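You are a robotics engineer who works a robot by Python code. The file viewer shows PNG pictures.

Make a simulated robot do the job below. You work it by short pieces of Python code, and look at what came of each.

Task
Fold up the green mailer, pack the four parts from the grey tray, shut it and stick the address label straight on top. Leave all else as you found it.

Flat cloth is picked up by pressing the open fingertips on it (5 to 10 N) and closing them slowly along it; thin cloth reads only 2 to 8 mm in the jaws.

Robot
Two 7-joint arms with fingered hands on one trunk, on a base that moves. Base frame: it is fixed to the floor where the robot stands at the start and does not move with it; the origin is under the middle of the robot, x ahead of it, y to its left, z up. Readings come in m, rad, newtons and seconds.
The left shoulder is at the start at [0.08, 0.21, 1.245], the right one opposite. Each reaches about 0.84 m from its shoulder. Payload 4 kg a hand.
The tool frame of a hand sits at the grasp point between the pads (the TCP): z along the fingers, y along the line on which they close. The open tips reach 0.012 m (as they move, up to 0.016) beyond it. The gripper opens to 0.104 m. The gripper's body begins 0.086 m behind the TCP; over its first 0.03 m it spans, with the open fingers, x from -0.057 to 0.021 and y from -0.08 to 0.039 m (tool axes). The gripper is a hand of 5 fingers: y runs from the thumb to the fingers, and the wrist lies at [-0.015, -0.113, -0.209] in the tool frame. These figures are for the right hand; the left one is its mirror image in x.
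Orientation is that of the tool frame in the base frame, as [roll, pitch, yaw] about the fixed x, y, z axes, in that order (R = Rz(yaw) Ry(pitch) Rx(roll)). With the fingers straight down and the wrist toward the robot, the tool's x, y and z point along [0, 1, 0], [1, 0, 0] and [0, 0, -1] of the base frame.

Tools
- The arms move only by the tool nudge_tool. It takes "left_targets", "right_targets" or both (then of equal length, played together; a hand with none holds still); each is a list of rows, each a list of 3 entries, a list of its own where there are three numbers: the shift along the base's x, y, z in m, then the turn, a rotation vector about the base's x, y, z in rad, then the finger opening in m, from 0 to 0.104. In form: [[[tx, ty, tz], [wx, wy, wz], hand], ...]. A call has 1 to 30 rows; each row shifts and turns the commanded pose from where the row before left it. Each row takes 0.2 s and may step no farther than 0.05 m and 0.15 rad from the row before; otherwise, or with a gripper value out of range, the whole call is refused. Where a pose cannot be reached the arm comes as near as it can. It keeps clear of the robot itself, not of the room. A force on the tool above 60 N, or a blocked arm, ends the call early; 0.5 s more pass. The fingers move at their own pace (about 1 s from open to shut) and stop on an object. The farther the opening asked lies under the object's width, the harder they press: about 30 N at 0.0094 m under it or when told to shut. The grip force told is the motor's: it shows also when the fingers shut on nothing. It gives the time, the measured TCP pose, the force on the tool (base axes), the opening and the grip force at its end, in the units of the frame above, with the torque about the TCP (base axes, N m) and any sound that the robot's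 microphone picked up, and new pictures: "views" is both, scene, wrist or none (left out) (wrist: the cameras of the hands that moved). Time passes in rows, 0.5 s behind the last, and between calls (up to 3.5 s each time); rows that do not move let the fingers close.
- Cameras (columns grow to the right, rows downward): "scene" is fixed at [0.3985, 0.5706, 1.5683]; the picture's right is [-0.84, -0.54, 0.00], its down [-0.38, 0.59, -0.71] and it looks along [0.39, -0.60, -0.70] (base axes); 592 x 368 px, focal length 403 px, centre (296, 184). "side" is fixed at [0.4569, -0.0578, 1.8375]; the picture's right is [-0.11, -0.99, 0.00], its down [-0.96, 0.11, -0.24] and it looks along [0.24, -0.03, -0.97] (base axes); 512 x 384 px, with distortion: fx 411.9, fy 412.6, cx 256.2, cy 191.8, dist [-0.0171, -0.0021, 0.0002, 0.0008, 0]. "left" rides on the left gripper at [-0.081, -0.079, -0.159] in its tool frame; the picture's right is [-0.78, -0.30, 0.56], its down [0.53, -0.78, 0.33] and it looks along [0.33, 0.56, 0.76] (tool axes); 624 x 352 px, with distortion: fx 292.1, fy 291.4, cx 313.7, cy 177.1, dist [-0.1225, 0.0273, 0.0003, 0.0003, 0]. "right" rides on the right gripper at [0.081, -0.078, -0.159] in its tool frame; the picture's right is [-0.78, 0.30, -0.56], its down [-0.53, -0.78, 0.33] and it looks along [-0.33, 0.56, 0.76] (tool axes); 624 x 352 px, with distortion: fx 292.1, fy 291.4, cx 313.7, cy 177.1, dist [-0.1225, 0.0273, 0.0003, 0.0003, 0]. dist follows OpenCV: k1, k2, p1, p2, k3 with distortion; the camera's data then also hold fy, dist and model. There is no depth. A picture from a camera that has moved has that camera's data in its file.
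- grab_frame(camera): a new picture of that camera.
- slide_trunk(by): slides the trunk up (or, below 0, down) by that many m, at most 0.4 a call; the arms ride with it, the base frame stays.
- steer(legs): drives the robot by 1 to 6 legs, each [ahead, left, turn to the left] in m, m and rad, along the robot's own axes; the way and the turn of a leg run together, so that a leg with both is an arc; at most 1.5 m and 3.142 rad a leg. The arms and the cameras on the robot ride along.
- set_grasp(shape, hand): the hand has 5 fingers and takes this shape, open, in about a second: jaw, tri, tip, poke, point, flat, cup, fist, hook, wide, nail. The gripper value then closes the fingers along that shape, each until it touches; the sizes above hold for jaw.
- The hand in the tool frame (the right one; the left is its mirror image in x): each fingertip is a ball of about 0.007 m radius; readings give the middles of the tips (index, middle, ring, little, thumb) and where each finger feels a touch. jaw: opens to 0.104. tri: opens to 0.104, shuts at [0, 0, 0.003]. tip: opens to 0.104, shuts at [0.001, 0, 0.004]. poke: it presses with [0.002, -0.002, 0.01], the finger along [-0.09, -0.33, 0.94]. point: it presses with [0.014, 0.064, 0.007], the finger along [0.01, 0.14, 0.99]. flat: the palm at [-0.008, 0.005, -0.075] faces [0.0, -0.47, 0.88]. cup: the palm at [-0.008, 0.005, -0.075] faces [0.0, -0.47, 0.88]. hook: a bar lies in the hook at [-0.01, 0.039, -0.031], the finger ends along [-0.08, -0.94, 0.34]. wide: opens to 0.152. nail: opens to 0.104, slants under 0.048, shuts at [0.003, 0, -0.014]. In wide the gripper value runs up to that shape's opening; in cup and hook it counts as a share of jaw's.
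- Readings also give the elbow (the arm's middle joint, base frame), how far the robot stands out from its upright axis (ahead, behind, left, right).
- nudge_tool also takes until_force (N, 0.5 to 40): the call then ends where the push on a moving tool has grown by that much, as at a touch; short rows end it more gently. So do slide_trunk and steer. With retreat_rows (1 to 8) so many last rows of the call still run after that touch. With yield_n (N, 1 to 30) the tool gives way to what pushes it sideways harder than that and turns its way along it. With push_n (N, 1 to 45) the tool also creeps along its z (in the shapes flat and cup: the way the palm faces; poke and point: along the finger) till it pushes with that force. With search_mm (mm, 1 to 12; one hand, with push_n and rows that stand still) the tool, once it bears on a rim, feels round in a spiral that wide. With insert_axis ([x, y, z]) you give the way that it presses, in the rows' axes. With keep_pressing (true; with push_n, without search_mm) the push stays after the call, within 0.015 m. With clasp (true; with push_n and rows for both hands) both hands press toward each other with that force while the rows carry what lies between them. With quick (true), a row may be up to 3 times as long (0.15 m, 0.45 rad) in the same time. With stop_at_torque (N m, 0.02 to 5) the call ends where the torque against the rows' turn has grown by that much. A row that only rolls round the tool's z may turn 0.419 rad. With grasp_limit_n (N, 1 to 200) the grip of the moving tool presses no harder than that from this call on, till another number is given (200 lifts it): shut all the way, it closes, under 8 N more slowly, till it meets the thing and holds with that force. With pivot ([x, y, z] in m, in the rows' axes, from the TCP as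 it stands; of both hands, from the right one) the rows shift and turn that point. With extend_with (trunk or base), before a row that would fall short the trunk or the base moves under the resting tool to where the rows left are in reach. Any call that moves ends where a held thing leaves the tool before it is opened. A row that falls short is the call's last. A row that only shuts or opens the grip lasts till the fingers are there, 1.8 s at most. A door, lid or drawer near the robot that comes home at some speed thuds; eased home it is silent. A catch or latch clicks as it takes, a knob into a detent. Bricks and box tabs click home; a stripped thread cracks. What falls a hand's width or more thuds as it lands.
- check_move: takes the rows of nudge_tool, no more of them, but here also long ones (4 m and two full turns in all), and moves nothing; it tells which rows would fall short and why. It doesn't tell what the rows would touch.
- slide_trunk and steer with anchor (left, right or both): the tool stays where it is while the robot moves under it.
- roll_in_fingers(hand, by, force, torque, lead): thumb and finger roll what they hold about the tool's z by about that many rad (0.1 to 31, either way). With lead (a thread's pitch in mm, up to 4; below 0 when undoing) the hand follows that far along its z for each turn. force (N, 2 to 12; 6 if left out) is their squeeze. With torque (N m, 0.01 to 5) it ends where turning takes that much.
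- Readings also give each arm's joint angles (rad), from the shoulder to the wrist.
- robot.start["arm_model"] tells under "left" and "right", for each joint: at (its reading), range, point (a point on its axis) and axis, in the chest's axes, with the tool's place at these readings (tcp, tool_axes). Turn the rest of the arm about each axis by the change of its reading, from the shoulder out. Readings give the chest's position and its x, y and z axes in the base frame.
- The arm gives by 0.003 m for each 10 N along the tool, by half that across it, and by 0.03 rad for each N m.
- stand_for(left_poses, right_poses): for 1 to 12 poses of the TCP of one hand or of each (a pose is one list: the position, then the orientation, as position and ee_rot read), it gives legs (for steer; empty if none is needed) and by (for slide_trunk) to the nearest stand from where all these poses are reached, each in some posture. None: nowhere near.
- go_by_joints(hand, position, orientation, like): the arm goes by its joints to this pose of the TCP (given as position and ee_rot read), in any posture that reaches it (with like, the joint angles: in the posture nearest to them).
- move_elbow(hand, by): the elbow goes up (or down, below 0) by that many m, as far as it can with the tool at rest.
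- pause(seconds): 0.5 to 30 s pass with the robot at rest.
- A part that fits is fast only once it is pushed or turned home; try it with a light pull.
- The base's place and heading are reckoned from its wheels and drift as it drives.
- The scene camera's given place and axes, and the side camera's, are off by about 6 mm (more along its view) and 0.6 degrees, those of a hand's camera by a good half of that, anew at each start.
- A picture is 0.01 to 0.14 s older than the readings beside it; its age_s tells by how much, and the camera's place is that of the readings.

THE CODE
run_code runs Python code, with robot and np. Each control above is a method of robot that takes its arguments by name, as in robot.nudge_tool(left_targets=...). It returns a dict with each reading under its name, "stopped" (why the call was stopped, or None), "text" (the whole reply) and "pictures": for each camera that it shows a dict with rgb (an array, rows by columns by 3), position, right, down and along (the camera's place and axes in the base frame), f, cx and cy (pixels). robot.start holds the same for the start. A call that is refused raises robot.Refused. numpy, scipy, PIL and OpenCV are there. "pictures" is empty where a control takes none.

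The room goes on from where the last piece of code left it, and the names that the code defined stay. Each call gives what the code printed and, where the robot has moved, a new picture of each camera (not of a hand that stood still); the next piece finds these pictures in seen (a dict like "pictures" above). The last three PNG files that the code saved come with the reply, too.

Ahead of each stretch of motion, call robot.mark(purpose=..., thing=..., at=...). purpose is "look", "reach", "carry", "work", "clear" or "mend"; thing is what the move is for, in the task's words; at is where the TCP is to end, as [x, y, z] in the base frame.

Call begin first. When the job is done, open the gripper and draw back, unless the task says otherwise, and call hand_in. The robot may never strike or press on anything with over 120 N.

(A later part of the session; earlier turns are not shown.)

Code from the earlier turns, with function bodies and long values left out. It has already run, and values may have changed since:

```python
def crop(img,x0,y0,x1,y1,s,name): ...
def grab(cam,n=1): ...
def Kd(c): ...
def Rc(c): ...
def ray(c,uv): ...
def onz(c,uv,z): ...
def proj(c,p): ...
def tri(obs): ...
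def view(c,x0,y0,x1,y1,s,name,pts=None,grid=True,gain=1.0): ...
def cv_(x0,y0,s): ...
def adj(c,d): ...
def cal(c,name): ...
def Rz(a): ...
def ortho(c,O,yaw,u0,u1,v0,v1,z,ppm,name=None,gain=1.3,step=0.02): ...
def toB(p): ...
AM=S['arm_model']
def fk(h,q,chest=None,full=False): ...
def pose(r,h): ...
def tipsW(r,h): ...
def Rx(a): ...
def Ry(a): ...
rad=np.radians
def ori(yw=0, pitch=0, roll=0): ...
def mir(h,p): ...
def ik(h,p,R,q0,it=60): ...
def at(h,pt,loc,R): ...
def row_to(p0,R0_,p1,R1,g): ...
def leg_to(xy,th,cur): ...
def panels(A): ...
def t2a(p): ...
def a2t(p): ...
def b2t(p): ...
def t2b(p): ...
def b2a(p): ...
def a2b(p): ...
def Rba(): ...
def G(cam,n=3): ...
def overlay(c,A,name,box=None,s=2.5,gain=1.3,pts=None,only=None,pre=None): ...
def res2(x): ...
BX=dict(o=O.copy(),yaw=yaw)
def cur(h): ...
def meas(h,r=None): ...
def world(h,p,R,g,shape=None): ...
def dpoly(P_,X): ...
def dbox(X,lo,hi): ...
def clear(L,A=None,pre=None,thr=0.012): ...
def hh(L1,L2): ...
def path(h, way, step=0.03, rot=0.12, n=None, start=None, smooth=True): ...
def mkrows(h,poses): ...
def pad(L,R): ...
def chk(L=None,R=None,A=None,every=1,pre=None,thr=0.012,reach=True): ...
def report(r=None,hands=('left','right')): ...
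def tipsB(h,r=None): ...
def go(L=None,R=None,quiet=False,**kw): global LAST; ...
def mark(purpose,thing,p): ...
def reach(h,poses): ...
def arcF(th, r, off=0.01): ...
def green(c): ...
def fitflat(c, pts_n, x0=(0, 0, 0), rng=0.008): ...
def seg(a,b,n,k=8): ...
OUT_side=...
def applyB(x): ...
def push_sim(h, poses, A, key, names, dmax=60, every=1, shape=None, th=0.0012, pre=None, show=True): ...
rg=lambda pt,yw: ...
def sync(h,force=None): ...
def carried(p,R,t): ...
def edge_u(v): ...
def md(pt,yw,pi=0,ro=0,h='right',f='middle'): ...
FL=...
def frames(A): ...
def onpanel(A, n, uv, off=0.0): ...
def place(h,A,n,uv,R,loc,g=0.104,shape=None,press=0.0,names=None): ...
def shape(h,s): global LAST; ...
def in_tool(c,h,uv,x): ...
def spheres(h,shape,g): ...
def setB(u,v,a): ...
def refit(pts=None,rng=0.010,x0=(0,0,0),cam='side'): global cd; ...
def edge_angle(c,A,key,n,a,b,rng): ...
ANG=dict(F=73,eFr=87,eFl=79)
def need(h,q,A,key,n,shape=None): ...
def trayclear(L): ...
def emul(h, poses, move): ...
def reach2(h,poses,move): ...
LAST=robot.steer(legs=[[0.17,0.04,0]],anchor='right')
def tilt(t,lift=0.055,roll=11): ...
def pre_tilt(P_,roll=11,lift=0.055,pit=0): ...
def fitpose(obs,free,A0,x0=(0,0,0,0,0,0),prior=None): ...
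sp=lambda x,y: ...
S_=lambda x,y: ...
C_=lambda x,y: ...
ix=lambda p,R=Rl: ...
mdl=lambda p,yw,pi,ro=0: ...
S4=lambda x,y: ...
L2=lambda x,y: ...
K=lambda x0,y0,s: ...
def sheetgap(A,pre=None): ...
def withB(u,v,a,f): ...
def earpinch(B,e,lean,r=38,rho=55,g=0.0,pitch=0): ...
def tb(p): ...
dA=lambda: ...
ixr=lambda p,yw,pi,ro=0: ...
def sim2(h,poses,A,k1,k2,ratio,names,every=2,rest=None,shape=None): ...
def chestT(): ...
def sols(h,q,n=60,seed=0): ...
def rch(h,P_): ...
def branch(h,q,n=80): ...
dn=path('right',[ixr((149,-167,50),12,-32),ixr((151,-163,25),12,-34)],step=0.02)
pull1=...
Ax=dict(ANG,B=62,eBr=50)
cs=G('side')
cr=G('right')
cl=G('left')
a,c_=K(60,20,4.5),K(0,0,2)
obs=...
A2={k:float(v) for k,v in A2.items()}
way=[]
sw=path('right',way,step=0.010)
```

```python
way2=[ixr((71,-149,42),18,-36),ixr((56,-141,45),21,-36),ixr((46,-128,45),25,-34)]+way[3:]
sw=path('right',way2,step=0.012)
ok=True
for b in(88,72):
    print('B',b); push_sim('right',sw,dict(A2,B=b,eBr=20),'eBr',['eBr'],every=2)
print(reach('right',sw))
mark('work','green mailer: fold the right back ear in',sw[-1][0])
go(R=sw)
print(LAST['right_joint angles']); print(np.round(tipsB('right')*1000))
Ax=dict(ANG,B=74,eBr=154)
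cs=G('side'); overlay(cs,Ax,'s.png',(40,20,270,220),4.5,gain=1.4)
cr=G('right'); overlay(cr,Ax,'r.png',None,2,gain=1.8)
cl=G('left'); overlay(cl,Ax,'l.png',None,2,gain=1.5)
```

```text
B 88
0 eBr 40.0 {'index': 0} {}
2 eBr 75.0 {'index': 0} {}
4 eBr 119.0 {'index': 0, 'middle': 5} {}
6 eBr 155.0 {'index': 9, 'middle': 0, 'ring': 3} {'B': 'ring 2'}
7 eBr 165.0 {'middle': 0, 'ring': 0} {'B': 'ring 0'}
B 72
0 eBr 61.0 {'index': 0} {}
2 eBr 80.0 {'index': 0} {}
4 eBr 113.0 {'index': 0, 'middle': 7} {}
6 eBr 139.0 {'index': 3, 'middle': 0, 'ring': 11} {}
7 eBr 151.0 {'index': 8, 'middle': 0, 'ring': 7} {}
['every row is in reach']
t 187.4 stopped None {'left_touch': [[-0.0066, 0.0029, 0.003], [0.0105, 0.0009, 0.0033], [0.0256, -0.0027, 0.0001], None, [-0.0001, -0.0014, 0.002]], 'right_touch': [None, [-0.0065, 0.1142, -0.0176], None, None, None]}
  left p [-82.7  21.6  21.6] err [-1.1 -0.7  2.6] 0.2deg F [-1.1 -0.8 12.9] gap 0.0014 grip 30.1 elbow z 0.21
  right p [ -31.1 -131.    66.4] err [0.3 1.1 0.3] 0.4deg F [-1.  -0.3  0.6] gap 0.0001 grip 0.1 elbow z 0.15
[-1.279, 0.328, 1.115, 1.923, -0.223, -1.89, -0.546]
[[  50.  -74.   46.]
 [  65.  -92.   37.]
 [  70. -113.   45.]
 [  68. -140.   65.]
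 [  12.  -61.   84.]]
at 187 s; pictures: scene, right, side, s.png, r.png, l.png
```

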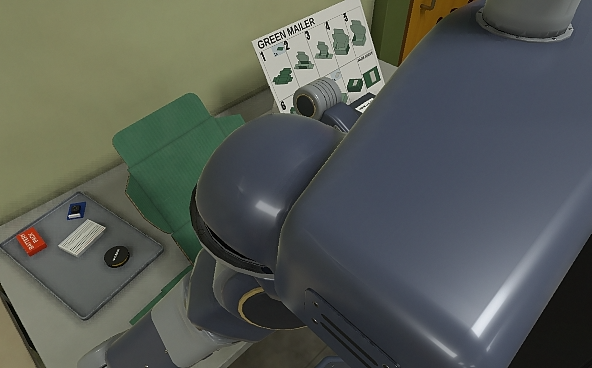

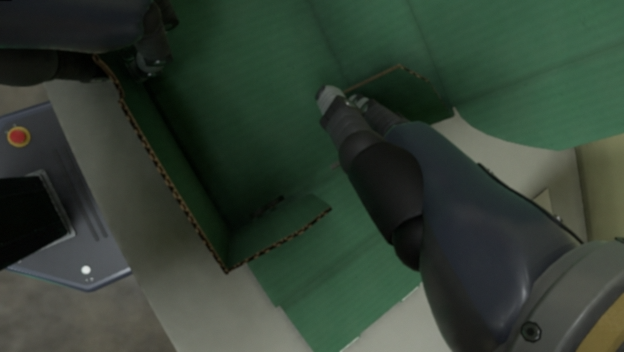

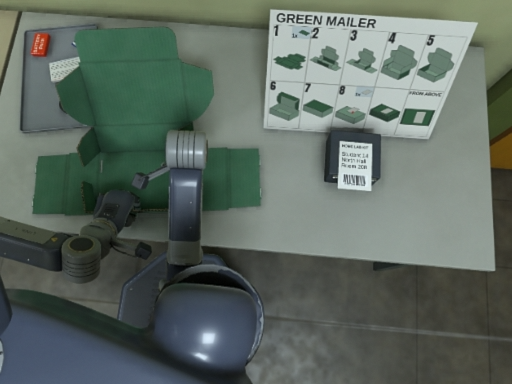

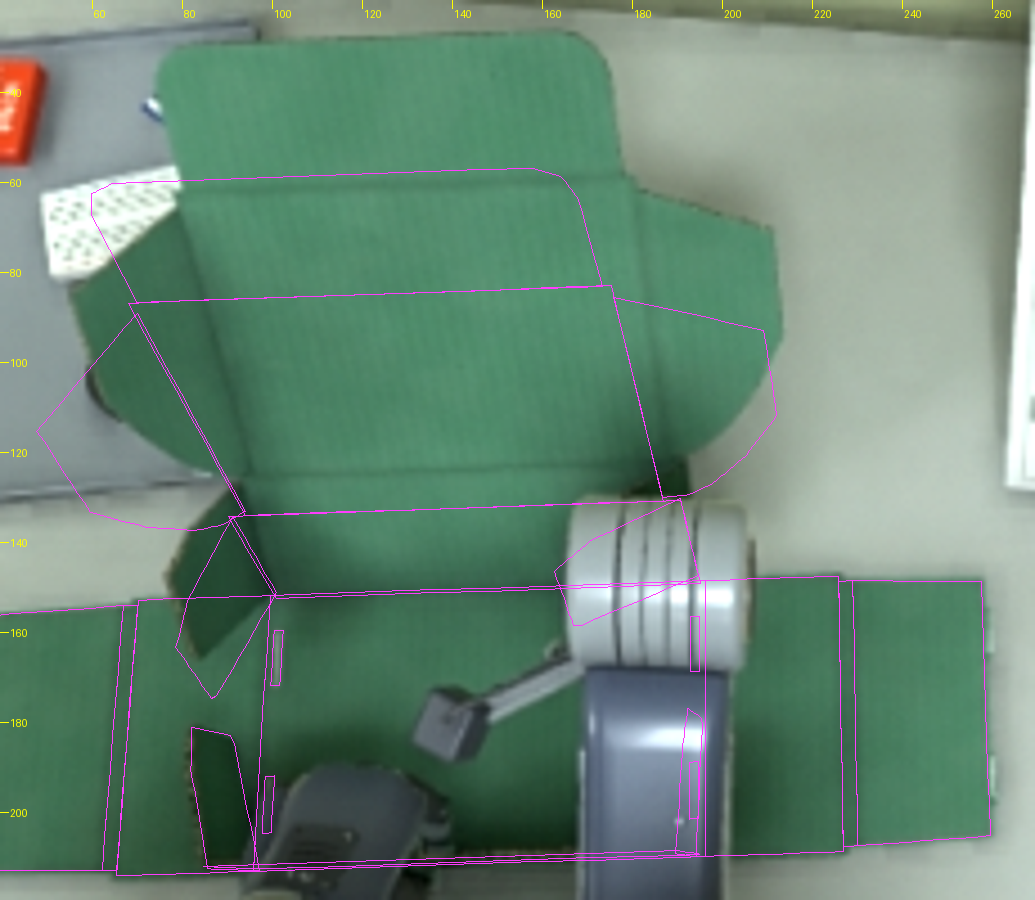

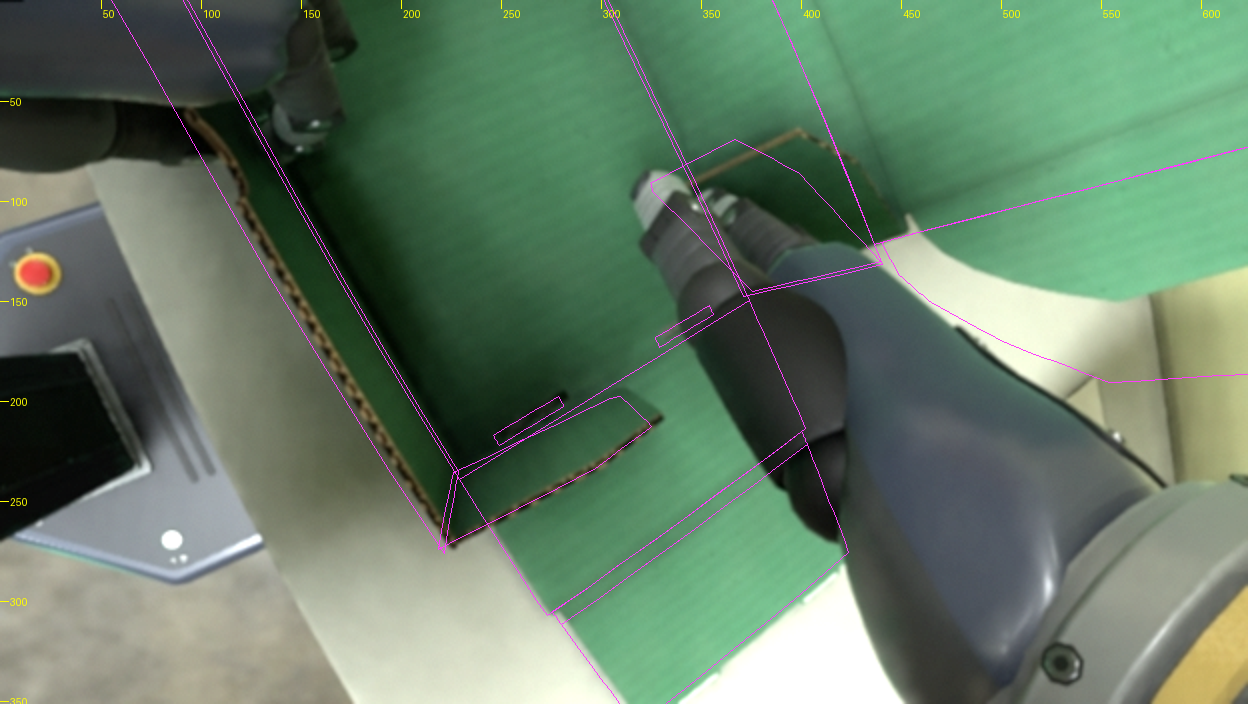

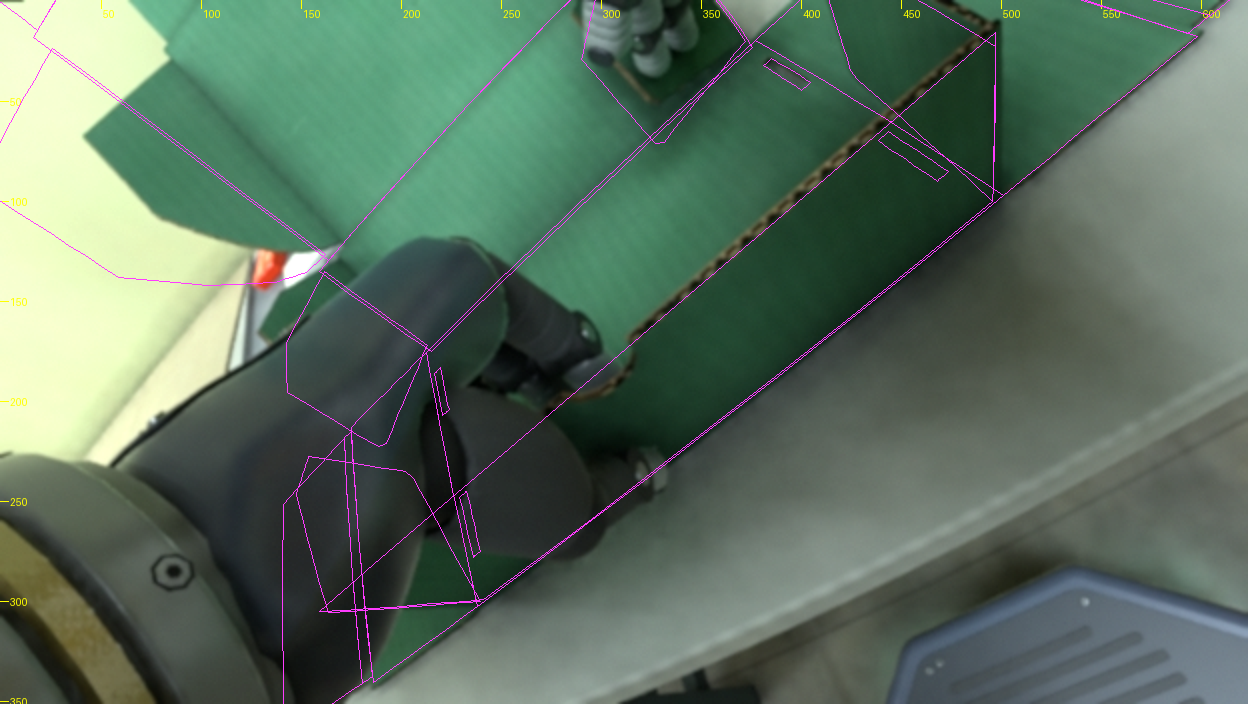

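```python
a,c_=K(40,20,4.5),K(0,0,2)
obs=[(cs,'L',(308,-111),a(636,175)),(cs,'L',(308,111),a(176,192)),(cs,'Dr',(279,-178),a(772,228)),(cr,'eBr',(136,-195),c_(800,130)),(cr,'eBr',(148,-172),c_(858,162)),(cr,'L',(154,-111),c_(906,214)),(cl,'eBr',(84,-194),c_(655,104)),(cl,'Dl',(279,178),c_(84,135))]
A2,pre2,x2=fitpose(obs,['B','L','eBr'],dict(ANG,B=52,eBr=137),prior=(1,1,0.3,0.1,0.1,.3))
A2={k:float(v) for k,v in A2.items()}
M=frames(A2)['eBr']; print(np.round((tipsB('right')-M[:3,3])@M[:3,:3]*1000))
for b,e in((46,150),(40,162)):
    q=place('right',dict(B=b,eBr=e),'eBr',(0.079+0.020,-0.120-0.048),ori(28,-30,0),FL['middle'])
    print(np.round((q[0]+q[1]@FL['middle'])*1000),clear(world('right',*q),dict(A2,B=b,eBr=e),None,0.012),[need('right',q,dict(A2,B=bb,eBr=120),'eBr','eBr') for bb in(50,40,30)])
```

```text
pose [ 6.1 -0.5  0.1 -0.  -0.   0.1] {'B': np.float64(51.8), 'L': np.float64(1.2), 'eBr': np.float64(142.3)} rms 1.58
[[  98. -189.  -14.]
 [ 100. -163.  -12.]
 [ 110. -147.  -26.]
 [ 124. -135.  -53.]
 [ 105. -231.  -49.]]
[ 69. -84.  36.] {'eBr': 'middle 2'} [np.float64(150.0), np.float64(146.0), np.float64(144.0)]
[ 79. -77.  30.] {'eBr': 'middle 2'} [np.float64(166.0), np.float64(161.0), np.float64(157.0)]
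at 187 s; pictures: none, as the robot has not moved
```

```python
sw=path('right',[md(np.array([0.082,-0.076,0.029]),28,-30,0)],step=0.008)
print(reach('right',sw))
go(R=sw)
print(LAST['right_joint angles']); print(np.round(tipsB('right')*1000))
Ax=dict(ANG,B=42,eBr=160)
cs=G('side'); overlay(cs,Ax,'s.png',(40,10,270,220),4.5,gain=1.4)
cr=G('right'); overlay(cr,Ax,'r.png',None,2,gain=1.8)
cl=G('left'); overlay(cl,Ax,'l.png',None,2,gain=1.5)
```

```text
['every row is in reach']
t 188.5 stopped None {'left_touch': [[-0.0058, 0.0024, 0.0033], [0.0106, 0.0011, 0.0025], [0.0262, -0.0017, 0.0009], None, [0.0002, -0.0011, 0.0021]], 'right_touch': [None, [-0.0149, 0.1139, -0.019], None, None, None]}
  left p [-82.7  21.7  21.5] err [-1.1 -0.6  2.5] 0.2deg F [-2.  -1.2 13.5] gap 0.0014 grip 29.6 elbow z 0.21
  right p [ -12.8 -113.7   65.2] err [-0.7  0.2 -0.1] 0.4deg F [0.  0.  0.4] gap 0.0001 grip 0.1 elbow z 0.16
[-1.185, 0.457, 1.021, 1.784, -0.36, -1.897, -0.565]
[[  63.  -60.   36.]
 [  81.  -75.   28.]
 [  87.  -97.   37.]
 [  86. -123.   58.]
 [  31.  -43.   77.]]
at 189 s; pictures: scene, right, side, s.png, r.png, l.png
```

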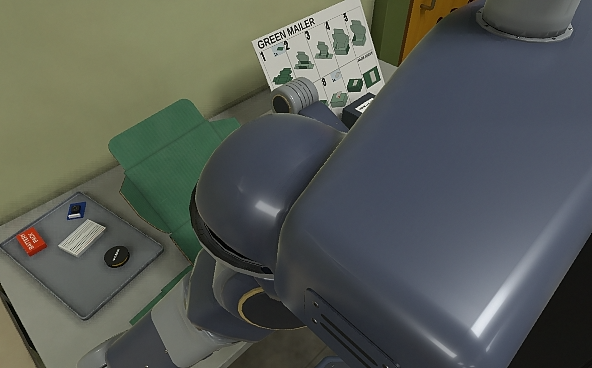

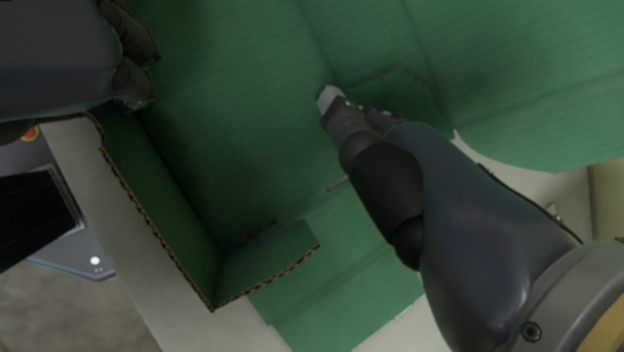

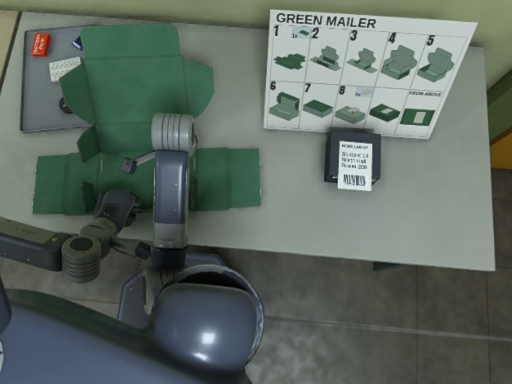

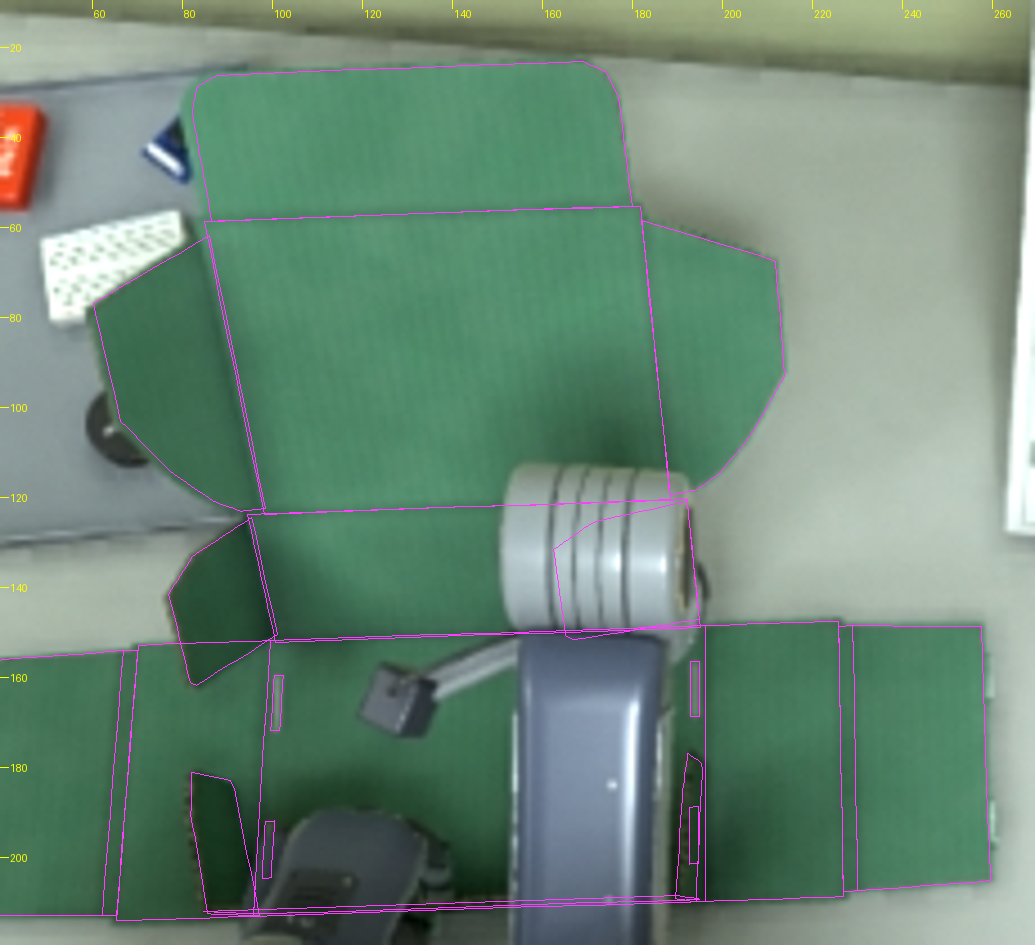

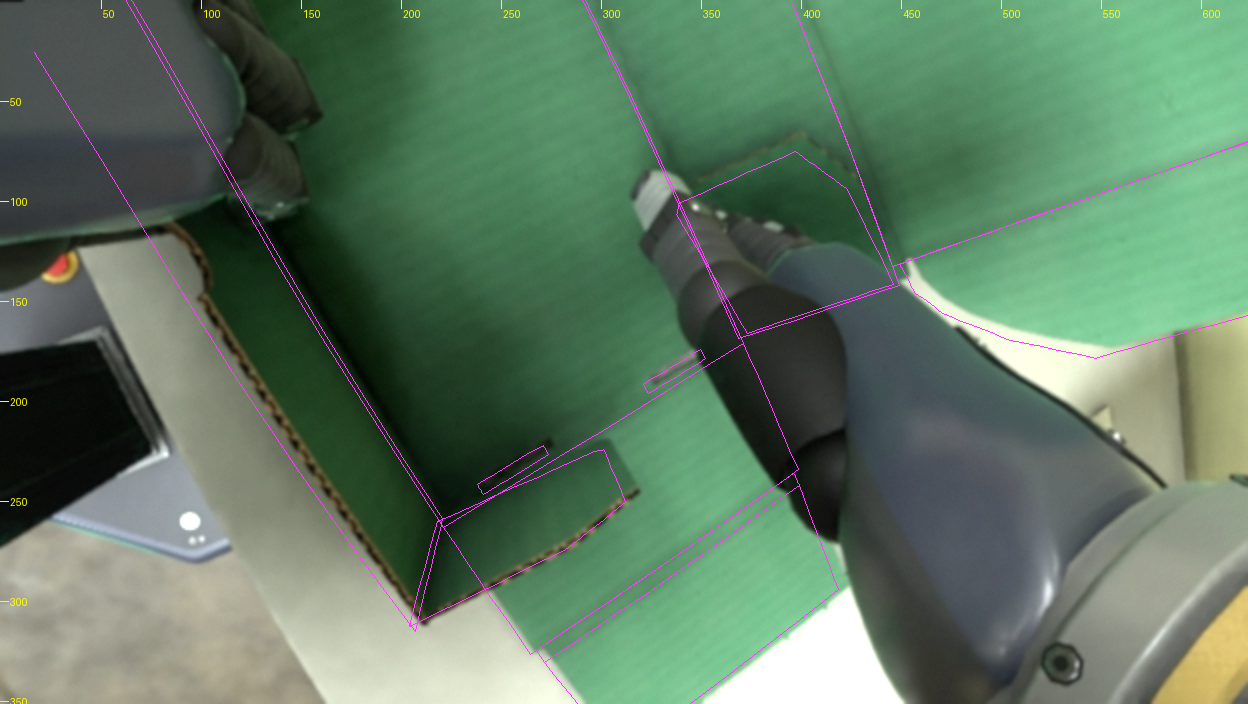

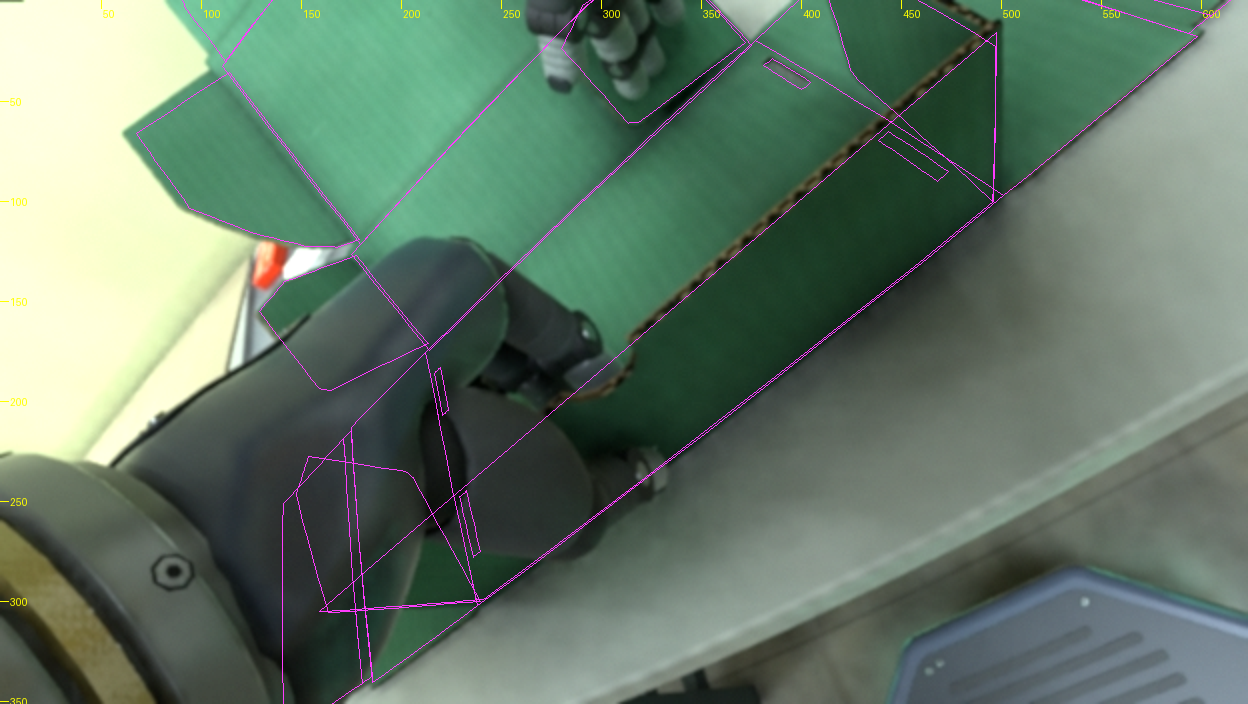

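```python
ANG.update(B=45,L=0,eBr=96)
mdr=lambda p,yw,pi,ro=0:md(np.array(p)/1000,yw,pi,ro)
for yw in(45,55,65):
    q=mdr((-20,-308,16),yw,13); print(yw,clear(world('right',*q),ANG,None,0.06),{k:v[0] for k,v in branch('right',q,40).items()})
ret=path('right',[mdr((48,-96,46),28,-30),mdr((26,-138,72),30,-26),mdr((8,-200,88),40,-10),mdr((-14,-300,60),50,8),mdr((-22,-310,17),52,13)],step=0.035,rot=0.13)
for q in ret: print(np.round((q[0]+q[1]@FL['middle'])*1000),clear(world('right',*q),ANG,None,0.025))
print(reach('right',ret))
```

```text
Traceback (most recent call last):
  File "code114", line 4, in <module>
    q=mdr((-20,-308,16),yw,13); print(yw,clear(world('right',*q),ANG,None,0.06),{k:v[0] for k,v in branch('right',q,40).items()})
                                               ~~~~~^^^^^^^^^^^^
TypeError: world() missing 1 required positional argument: 'g'
at 189 s; pictures: none, as the robot has not moved
```

```python
mdr=lambda p,yw,pi,ro=0:(*md(np.array(p)/1000,yw,pi,ro),0.104)
mdl=lambda p,yw,pi,ro=0:(*md(np.array(p)/1000,yw,pi,ro,h='left'),0.104)
for yw in(45,55,65):
    q=mdr((-20,-308,16),yw,13); print(yw,clear(world('right',*q),ANG,None,0.06),{k:v[0] for k,v in branch('right',q,40).items()})
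ret=path('right',[mdr((48,-96,46),28,-30),mdr((26,-138,72),30,-26),mdr((8,-200,88),40,-10),mdr((-14,-300,60),50,8),mdr((-22,-310,17),52,13)],step=0.035,rot=0.13)
for q in ret: print(np.round((q[0]+q[1]@FL['middle'])*1000),clear(world('right',*q),ANG,None,0.025))
print(reach('right',ret))
```

```text
45 {'table': 'middle 11', 'printer': 'palm 15', 'Ir': 'index 21'} {'q2+q6-': np.float64(0.14), 'q2+q6+': np.float64(0.14), 'q2-q6-': np.float64(0.44), 'q2-q6+': np.float64(0.01)}
55 {'table': 'middle 11', 'printer': 'palm -4', 'Ir': 'index 24'} {'q2+q6+': np.float64(0.19), 'q2+q6-': np.float64(0.19), 'q2-q6-': np.float64(0.43), 'q2-q6+': np.float64(0.28)}
65 {'table': 'middle 11', 'printer': 'palm -17', 'Ir': 'middle 27'} {'q2+q6+': np.float64(0.31), 'q2+q6-': np.float64(0.27), 'q2-q6-': np.float64(0.41), 'q2-q6+': np.float64(0.25)}
[ 58. -94.  42.] {'eBr': 'ring -5'}
[  40. -115.   57.] {'eBr': 'middle -3'}
[  28. -140.   68.] {'eFr': 'index 19', 'eBr': 'index 23'}
[  20. -162.   78.] {}
[  13. -185.   83.] {}
[   7. -210.   83.] {}
[   1. -235.   78.] {}
[  -5. -262.   71.] {}
[ -11. -285.   61.] {}
[ -17. -301.   42.] {'printer': 'palm 16'}
[ -22. -310.   17.] {'table': 'middle 12', 'printer': 'palm 2'}
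['every row is in reach']
at 189 s; pictures: scene, side
```

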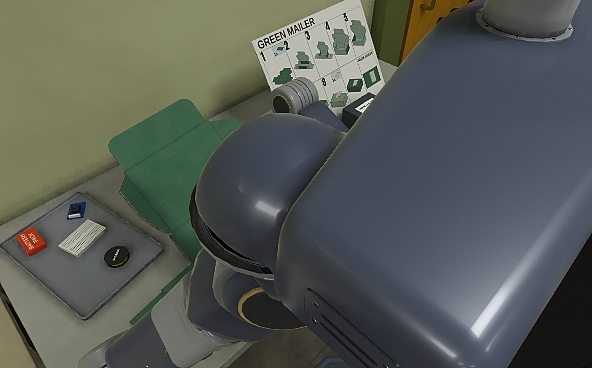

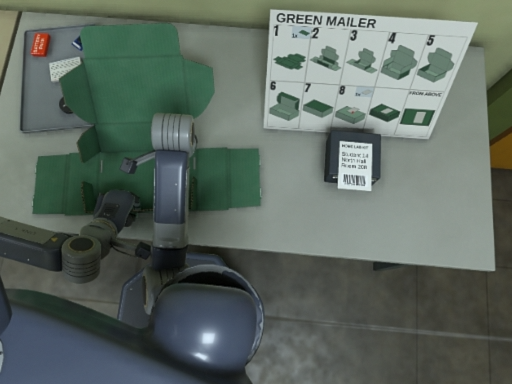

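```python
def inB(u,v,a,f):
    # a pose made by f() in the frame of a box at table (u,v,a), returned in the present box frame
    old=dict(BX); setB(u,v,a); q=f(); p=b2t(q[0]); R=Rz(BX['yaw'])@q[1]; BX.update(old)
    return (t2b(p),Rz(-BX['yaw'])@R,q[2])
NB=(0,125,0)
pre_u=inB(*NB,lambda:mdr((-15,-308,17),62,13)); und=inB(*NB,lambda:mdr((-5,-250,13),66,13)); rai=inB(*NB,lambda:mdr((0,-135,130),78,0))
ovr=inB(*NB,lambda:(np.array([0,-0.15,0.13]),ori(90,0),0.104)); pin=inB(*NB,lambda:(np.array([0,-0.119,0.03]),ori(90,0),0.104))
print(clear(world('right',*pre_u),None,None,0.06))
def longchk(h,W):
    P_=path(h,W,step=0.09,rot=0.3,smooth=False); return len(P_),rch(h,P_)
a1,a2=mdr((48,-96,46),28,-30),mdr((28,-138,74),30,-26)
for nm,via in(('direct',[mdr((8,-200,88),40,-10)]),('fwd',[mdr((70,-200,90),55,-10),mdr((60,-250,70),65,0)]),('fwd2',[mdr((70,-190,90),75,-15),mdr((40,-250,70),70,0)]),('fwd3',[mdr((110,-220,100),45,0),mdr((80,-260,80),65,5)]),('turn',[mdr((30,-160,90),70,-20),mdr((10,-240,70),70,0)])):
    print(nm,longchk('right',[a1,a2]+via+[pre_u,und,rai,ovr,pin]))
```

```text
{'table': 'middle 12', 'printer': 'palm 53'}
direct (9, 'every row is in reach')
fwd (10, 'every row is in reach')
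fwd2 (11, 'every row is in reach')
fwd3 (11, 'every row is in reach')
turn (11, 'every row is in reach')
at 189 s; pictures: scene, side
```

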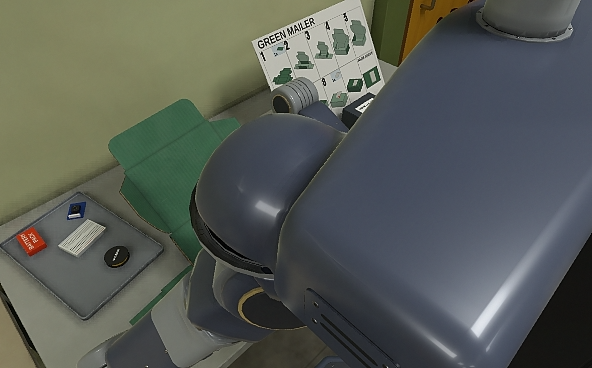

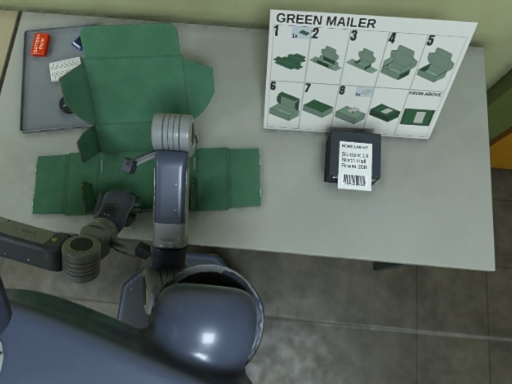

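```python
for nm,via in(('direct',[mdr((8,-200,88),40,-10)]),('fwd',[mdr((50,-200,90),55,-10),mdr((30,-245,60),60,0)]),('turn',[mdr((30,-160,90),60,-20),mdr((10,-240,65),62,0)])):
    print(nm,rch('right',[a1,a2]+via+[pre_u,und,rai,ovr,pin]))
```

```text
direct every row is in reach
fwd every row is in reach
turn every row is in reach
at 189 s; pictures: scene, side
```

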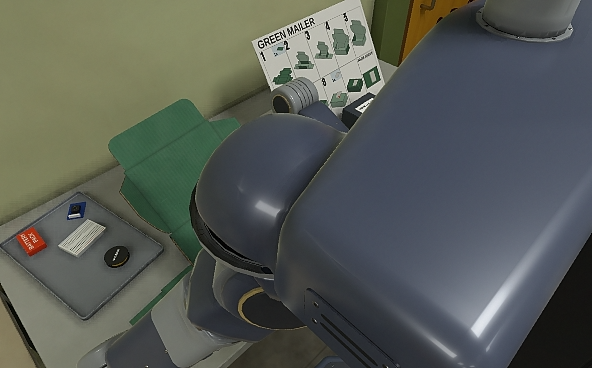

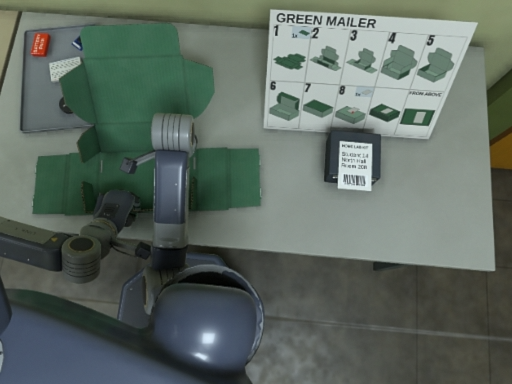

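```python
hov=(pre_u[0]+[0,0,0.028],pre_u[1],0.104)
Rp=path('right',[a1,a2,mdr((45,-195,88),52,-10),hov],step=0.03,rot=0.13)
pl,Rl_=cur('left'); pm,_=meas('left')
qL=inB(*NB,lambda:(np.array([pl[0],pl[1],pl[2]+0.0045]),Rz(rad(1))@Rl_,0.0))
n=len(Rp); Lm=path('left',[(pl+[0,0,0.0045],Rl_,0.0),qL],n=n-4)
print(n,reach('right',Rp),reach('left',Lm))
mark('clear','green mailer: right back ear',Rp[3][0])
go(R=Rp[:4],quiet=True)
mark('carry','green mailer',qL[0])
go(L=Lm,R=Rp[4:])
print(LAST['right_joint angles'])
setB(*NB); refit(pts=OUT_side); refit(pts=OUT_side)
cs=G('side'); overlay(cs,ANG,'s.png',(0,10,300,250),3.6,gain=1.4)
cr=G('right'); overlay(cr,ANG,'r.png',None,2,gain=1.5)
cl=G('left'); overlay(cl,ANG,'l.png',None,2,gain=1.5)
```

```text
12 ['every row is in reach'] ['left hand would fall short: row 6, 7, 8 (row 6: joint 3 at its end (1 is at the shoulder); short by 0.003 m and 0.0 rad; another posture of the arm reaches the last pose; with extend_with the robot looks for a place from which the rows are in reach)']
t 191.7 stopped None {'left_touch': [[-0.0059, 0.0029, 0.0025], [0.0114, 0.0009, 0.0029], [0.0265, -0.0019, 0.0001], None, [0.0, -0.0009, 0.0025]]}
  left p [-75.8  64.1  23. ] err [ -0.8 -18.6  -0.5] 1.8deg F [-0.4 -0.6  1.6] gap 0.0014 grip 29.8 elbow z 0.28
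  right p [ -97.7 -317.1   19.9] err [17.8 10.5 17.1] 4.9deg F [ 0.2  0.1 -0.1] gap 0.0001 grip 0.1 elbow z 0.30
[-0.152, 1.056, 2.068, 1.756, -0.763, -2.016, -2.908]
shift [  2.8 -13.4   2.4] (22, 0.3405324153390344) box [  2.8 111.6  -1. ] 2.4
shift [0. 0. 0.] (22, 0.3216620400062402) box [  2.9 111.6  -1. ] 2.4
at 192 s; pictures: scene, right, left, side, s.png, r.png, l.png
```

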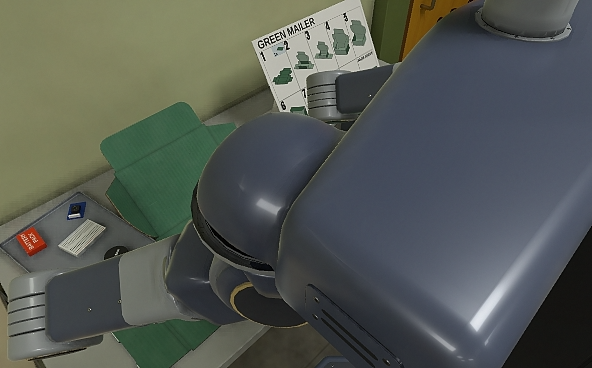

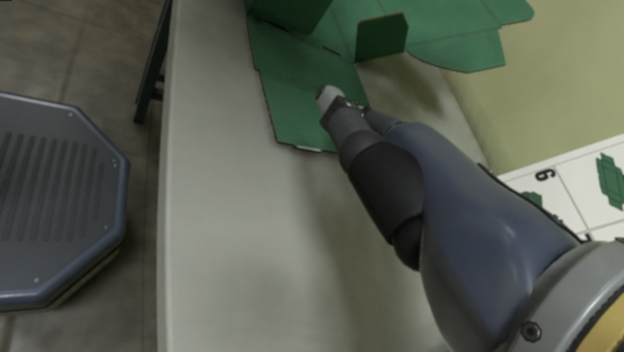

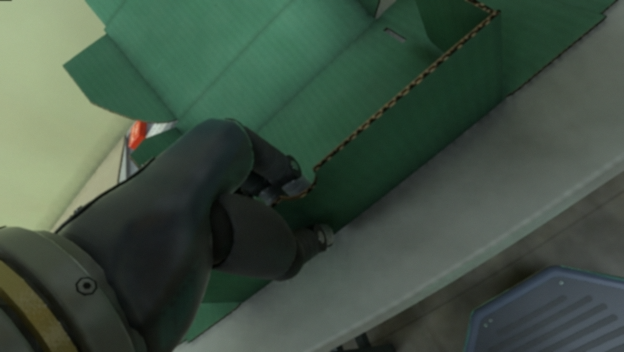

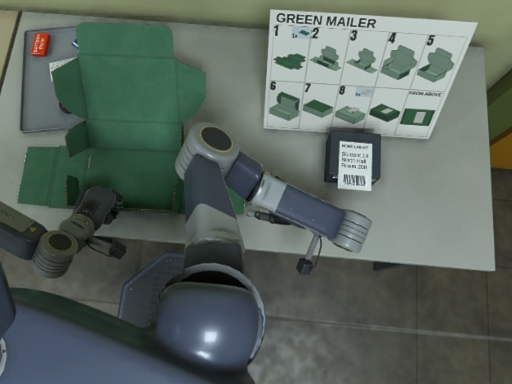

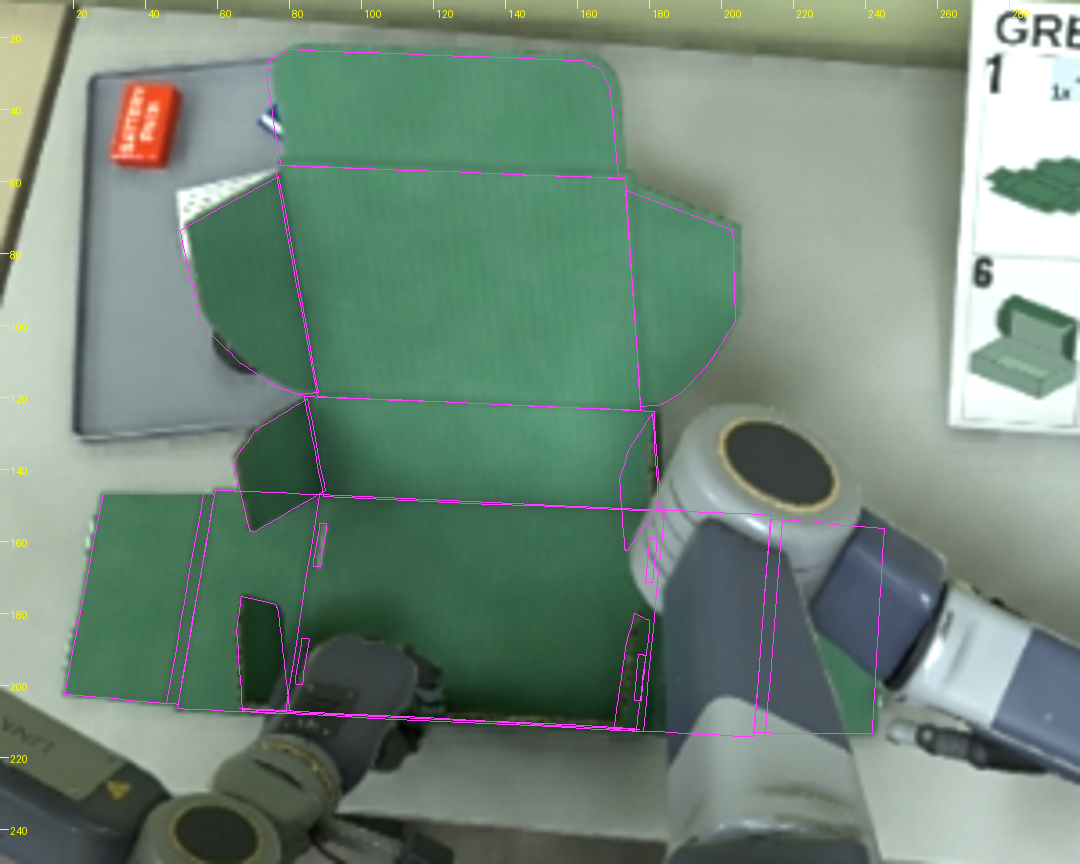

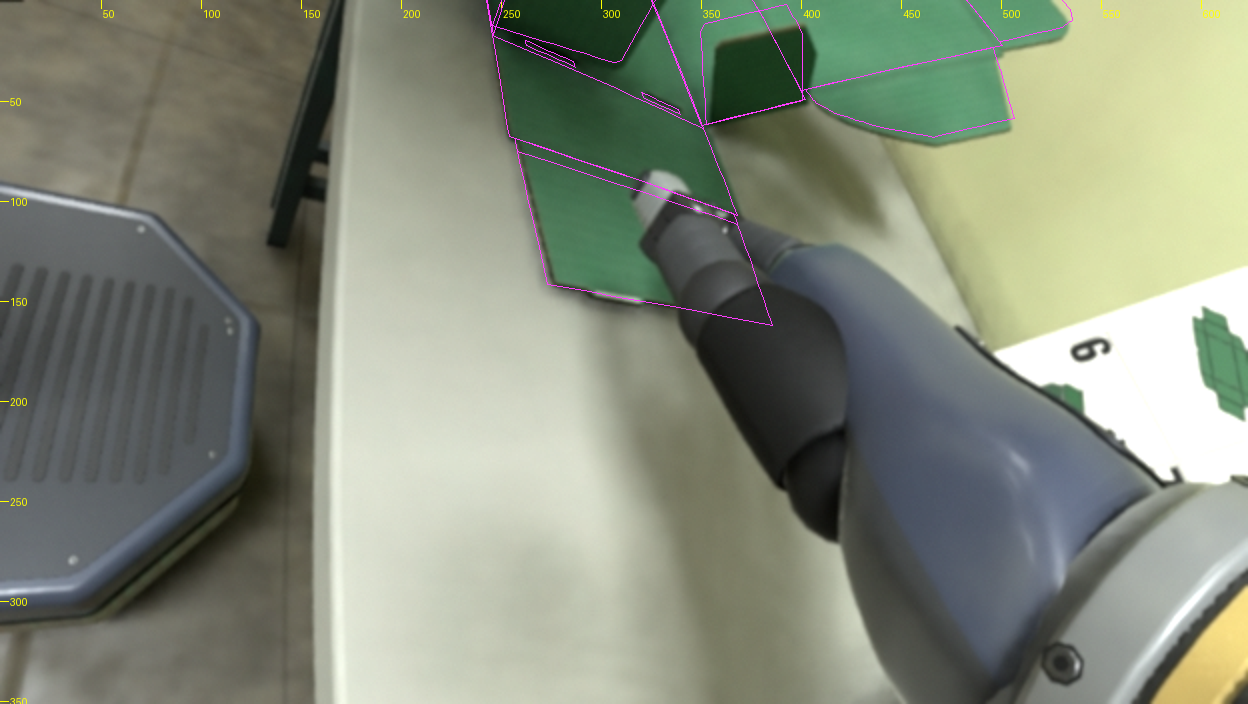

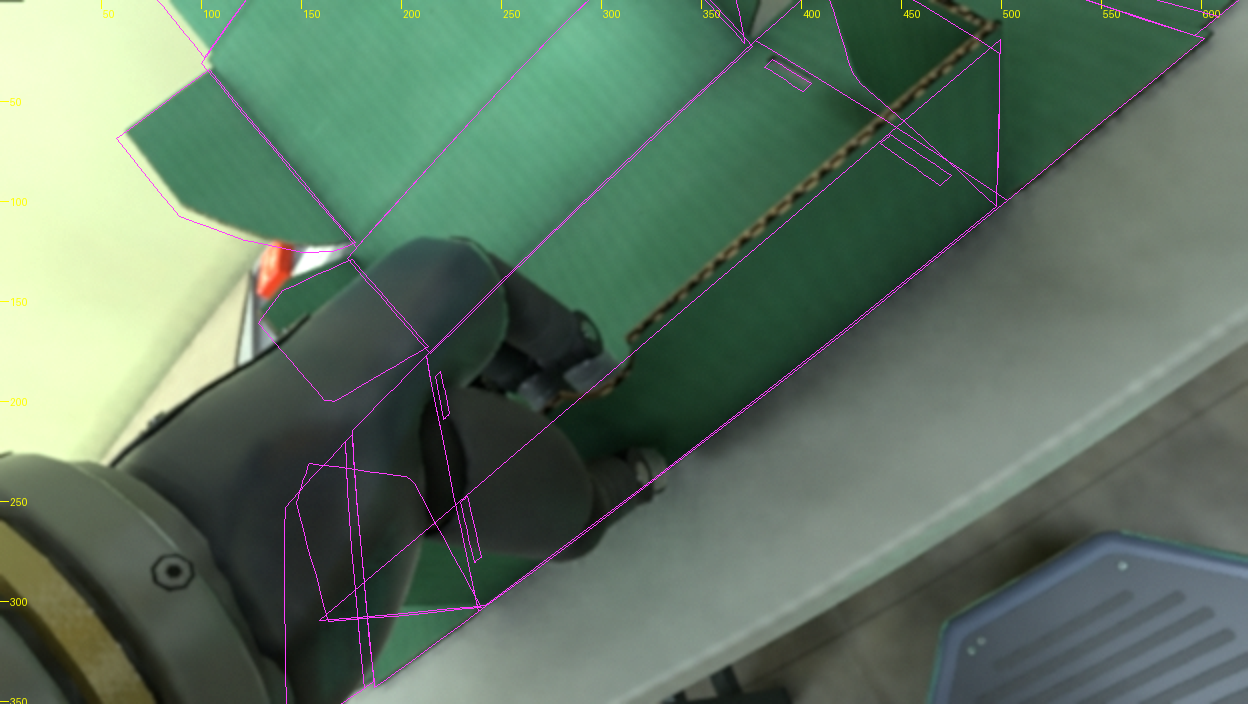

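```python
sync('left'); sync('right')
print(LAST['left_joint angles'],LAST['right_joint angles']); print(AM['left']['range'])
print(LAST['text'][:600])
def manifold(h,q0,pose=None,n=60,ds=0.1):
    # walk the self-motion both ways until a joint limit
    lo,hi=np.array(AM[h]['range']).T; p,R=pose or fk(h,q0); out=[]
    for sg in(1,-1):
        q=np.array(q0,float); prev=None; L=[]
        for i in range(n):
            t,Rt,pts,ax=fk(h,q,full=True); J=np.r_[np.cross(ax,t-pts).T,0.3*ax.T]; v=np.linalg.svd(J)[2][-1]
            v=v*(np.sign(v[2])*sg if prev is None else np.sign(v@prev)); prev=v; q2=q+ds*v
            if (q2<lo-0.02).any() or(q2>hi+0.02).any(): break
            q,e,pts=ik(h,p,R,np.clip(q2,lo,hi)); L.append((q.copy(),pts[3].copy()))
        out.append(L)
    return out[1][::-1]+[(np.array(q0),fk(h,q0,full=True)[2][3])]+out[0]
for h in('left','right'):
    M=manifold(h,LAST[h+'_joint angles']); print(h,len(M))
    for q,e in M[::max(1,len(M)//10)]+M[-1:]: print('  ',np.round(q,2),np.round(e,2))
c_=K(0,0,2)
obs=[(cr,'eBr',(136,-195),c_(802,27)),(cr,'eBr',(84,-194),c_(716,42)),(cr,'eBr',(148,-172),c_(815,52)),(cr,'eBr',(152,-120),c_(806,103)),(cr,'eBr',(83,-120),c_(706,124)),(cr,'Dr',(279,-178),c_(1011,128)),(cr,'Dr',(220,-178),c_(936,145)),(cr,'Ir',(-73,-278),c_(553,286))]
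A2,pre2,x2=fitpose(obs,['B','eBr'],dict(ANG,eBr=85),prior=(1,1,0.3,0.1,0.1,.3))
```

```text
[0.668, 0.993, -2.56, 2.18, -0.18, -1.569, 1.984] [-0.152, 1.056, 2.068, 1.756, -0.763, -2.016, -2.908]
[[-1.8675, 1.8675], [-1.15192, 2.16421], [-2.56563, 2.56563], [0.03491, 2.56563], [-2.86234, 2.86234], [-2.00713, 2.00713], [-3.00197, 3.00197]]
clock: 191.7
left_position: [0.6912, 0.2621, 0.8757]
left_ee_rot: [3.07, 0.005, 1.269]
left_contact_force: [-0.4, -0.6, 1.6]
left_torque: [0.0, -0.02, 0.01]
left_finger_gap: 0.0014
left_finger_force: 29.8
left_shape: jaw
left_fingertips: [[-0.0066, 0.0067, 0.0023], [0.0103, 0.0047, 0.0032], [0.0275, 0.0036, -0.0003], [0.0419, 0.0036, -0.0114], [0.0, -0.0048, 0.0026]]
left_touch: [[-0.0059, 0.0029, 0.0025], [0.0114, 0.0009, 0.0029], [0.0265, -0.0019, 0.0001], -, [0.0, -0.0009, 0.0025]]
left_joint angles: [0.668, 0.993, -2.56, 2.18, -0.18, -1.569, 1.984]
left_elbow: [0.7507, 0.5489, 1.1365]
left
left 121
   [ 0.79  0.93 -2.57  2.18 -0.24 -1.54  1.87] [ 0.25  0.39 -0.17]
   [ 0.79  0.93 -2.57  2.18 -0.24 -1.54  1.87] [ 0.25  0.39 -0.17]
   [ 0.79  0.93 -2.57  2.18 -0.24 -1.54  1.87] [ 0.25  0.39 -0.17]
   [ 0.79  0.93 -2.57  2.18 -0.24 -1.54  1.87] [ 0.25  0.39 -0.17]
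   [ 0.79  0.93 -2.57  2.18 -0.24 -1.54  1.87] [ 0.25  0.39 -0.17]
   [ 0.67  0.99 -2.56  2.18 -0.18 -1.57  1.98] [ 0.28  0.38 -0.15]
   [ 0.48  1.1  -2.57  2.18 -0.07 -1.59  2.18] [ 0.32  0.35 -0.12]
   [ 0.48  1.1  -2.57  2.18 -0.07 -1.59  2.18] [ 0.32  0.35 -0.12]
   [ 0.48  1.1  -2.57  2.18 -0.07 -1.59  2.18] [ 0.32  0.35 -0.12]
   [ 0.48  1.1  -2.57  2.18 -0.07 -1.59  2.18] [ 0.32  0.35 -0.12]
   [ 0.48  1.1  -2.57  2.18 -0.07 -1.59  2.18] [ 0.32  0.35 -0.12]
   [ 0.48  1.1  -2.57  2.18 -0.07 -1.59  2.18] [ 0.32  0.35 -0.12]
right 4
   [-0.15  1.06  2.07  1.76 -0.76 -2.02 -2.91] [ 0.34 -0.15 -0.14]
   [-0.12  1.1   2.1   1.76 -0.82 -1.98 -2.95] [ 0.35 -0.16 -0.13]
   [-0.09  1.15  2.13  1.76 -0.88 -1.94 -2.98] [ 0.35 -0.17 -0.11]
   [-0.08  1.17  2.14  1.76 -0.91 -1.92 -3.  ] [ 0.36 -0.17 -0.11]
   [-0.08  1.17  2.14  1.76 -0.91 -1.92 -3.  ] [ 0.36 -0.17 -0.11]
pose [ 1.3 -0.4  0.1 -0.  -0.   0.1] {'B': np.float64(42.9), 'eBr': np.float64(83.3)} rms 0.8
at 192 s; pictures: none, as the robot has not moved
```

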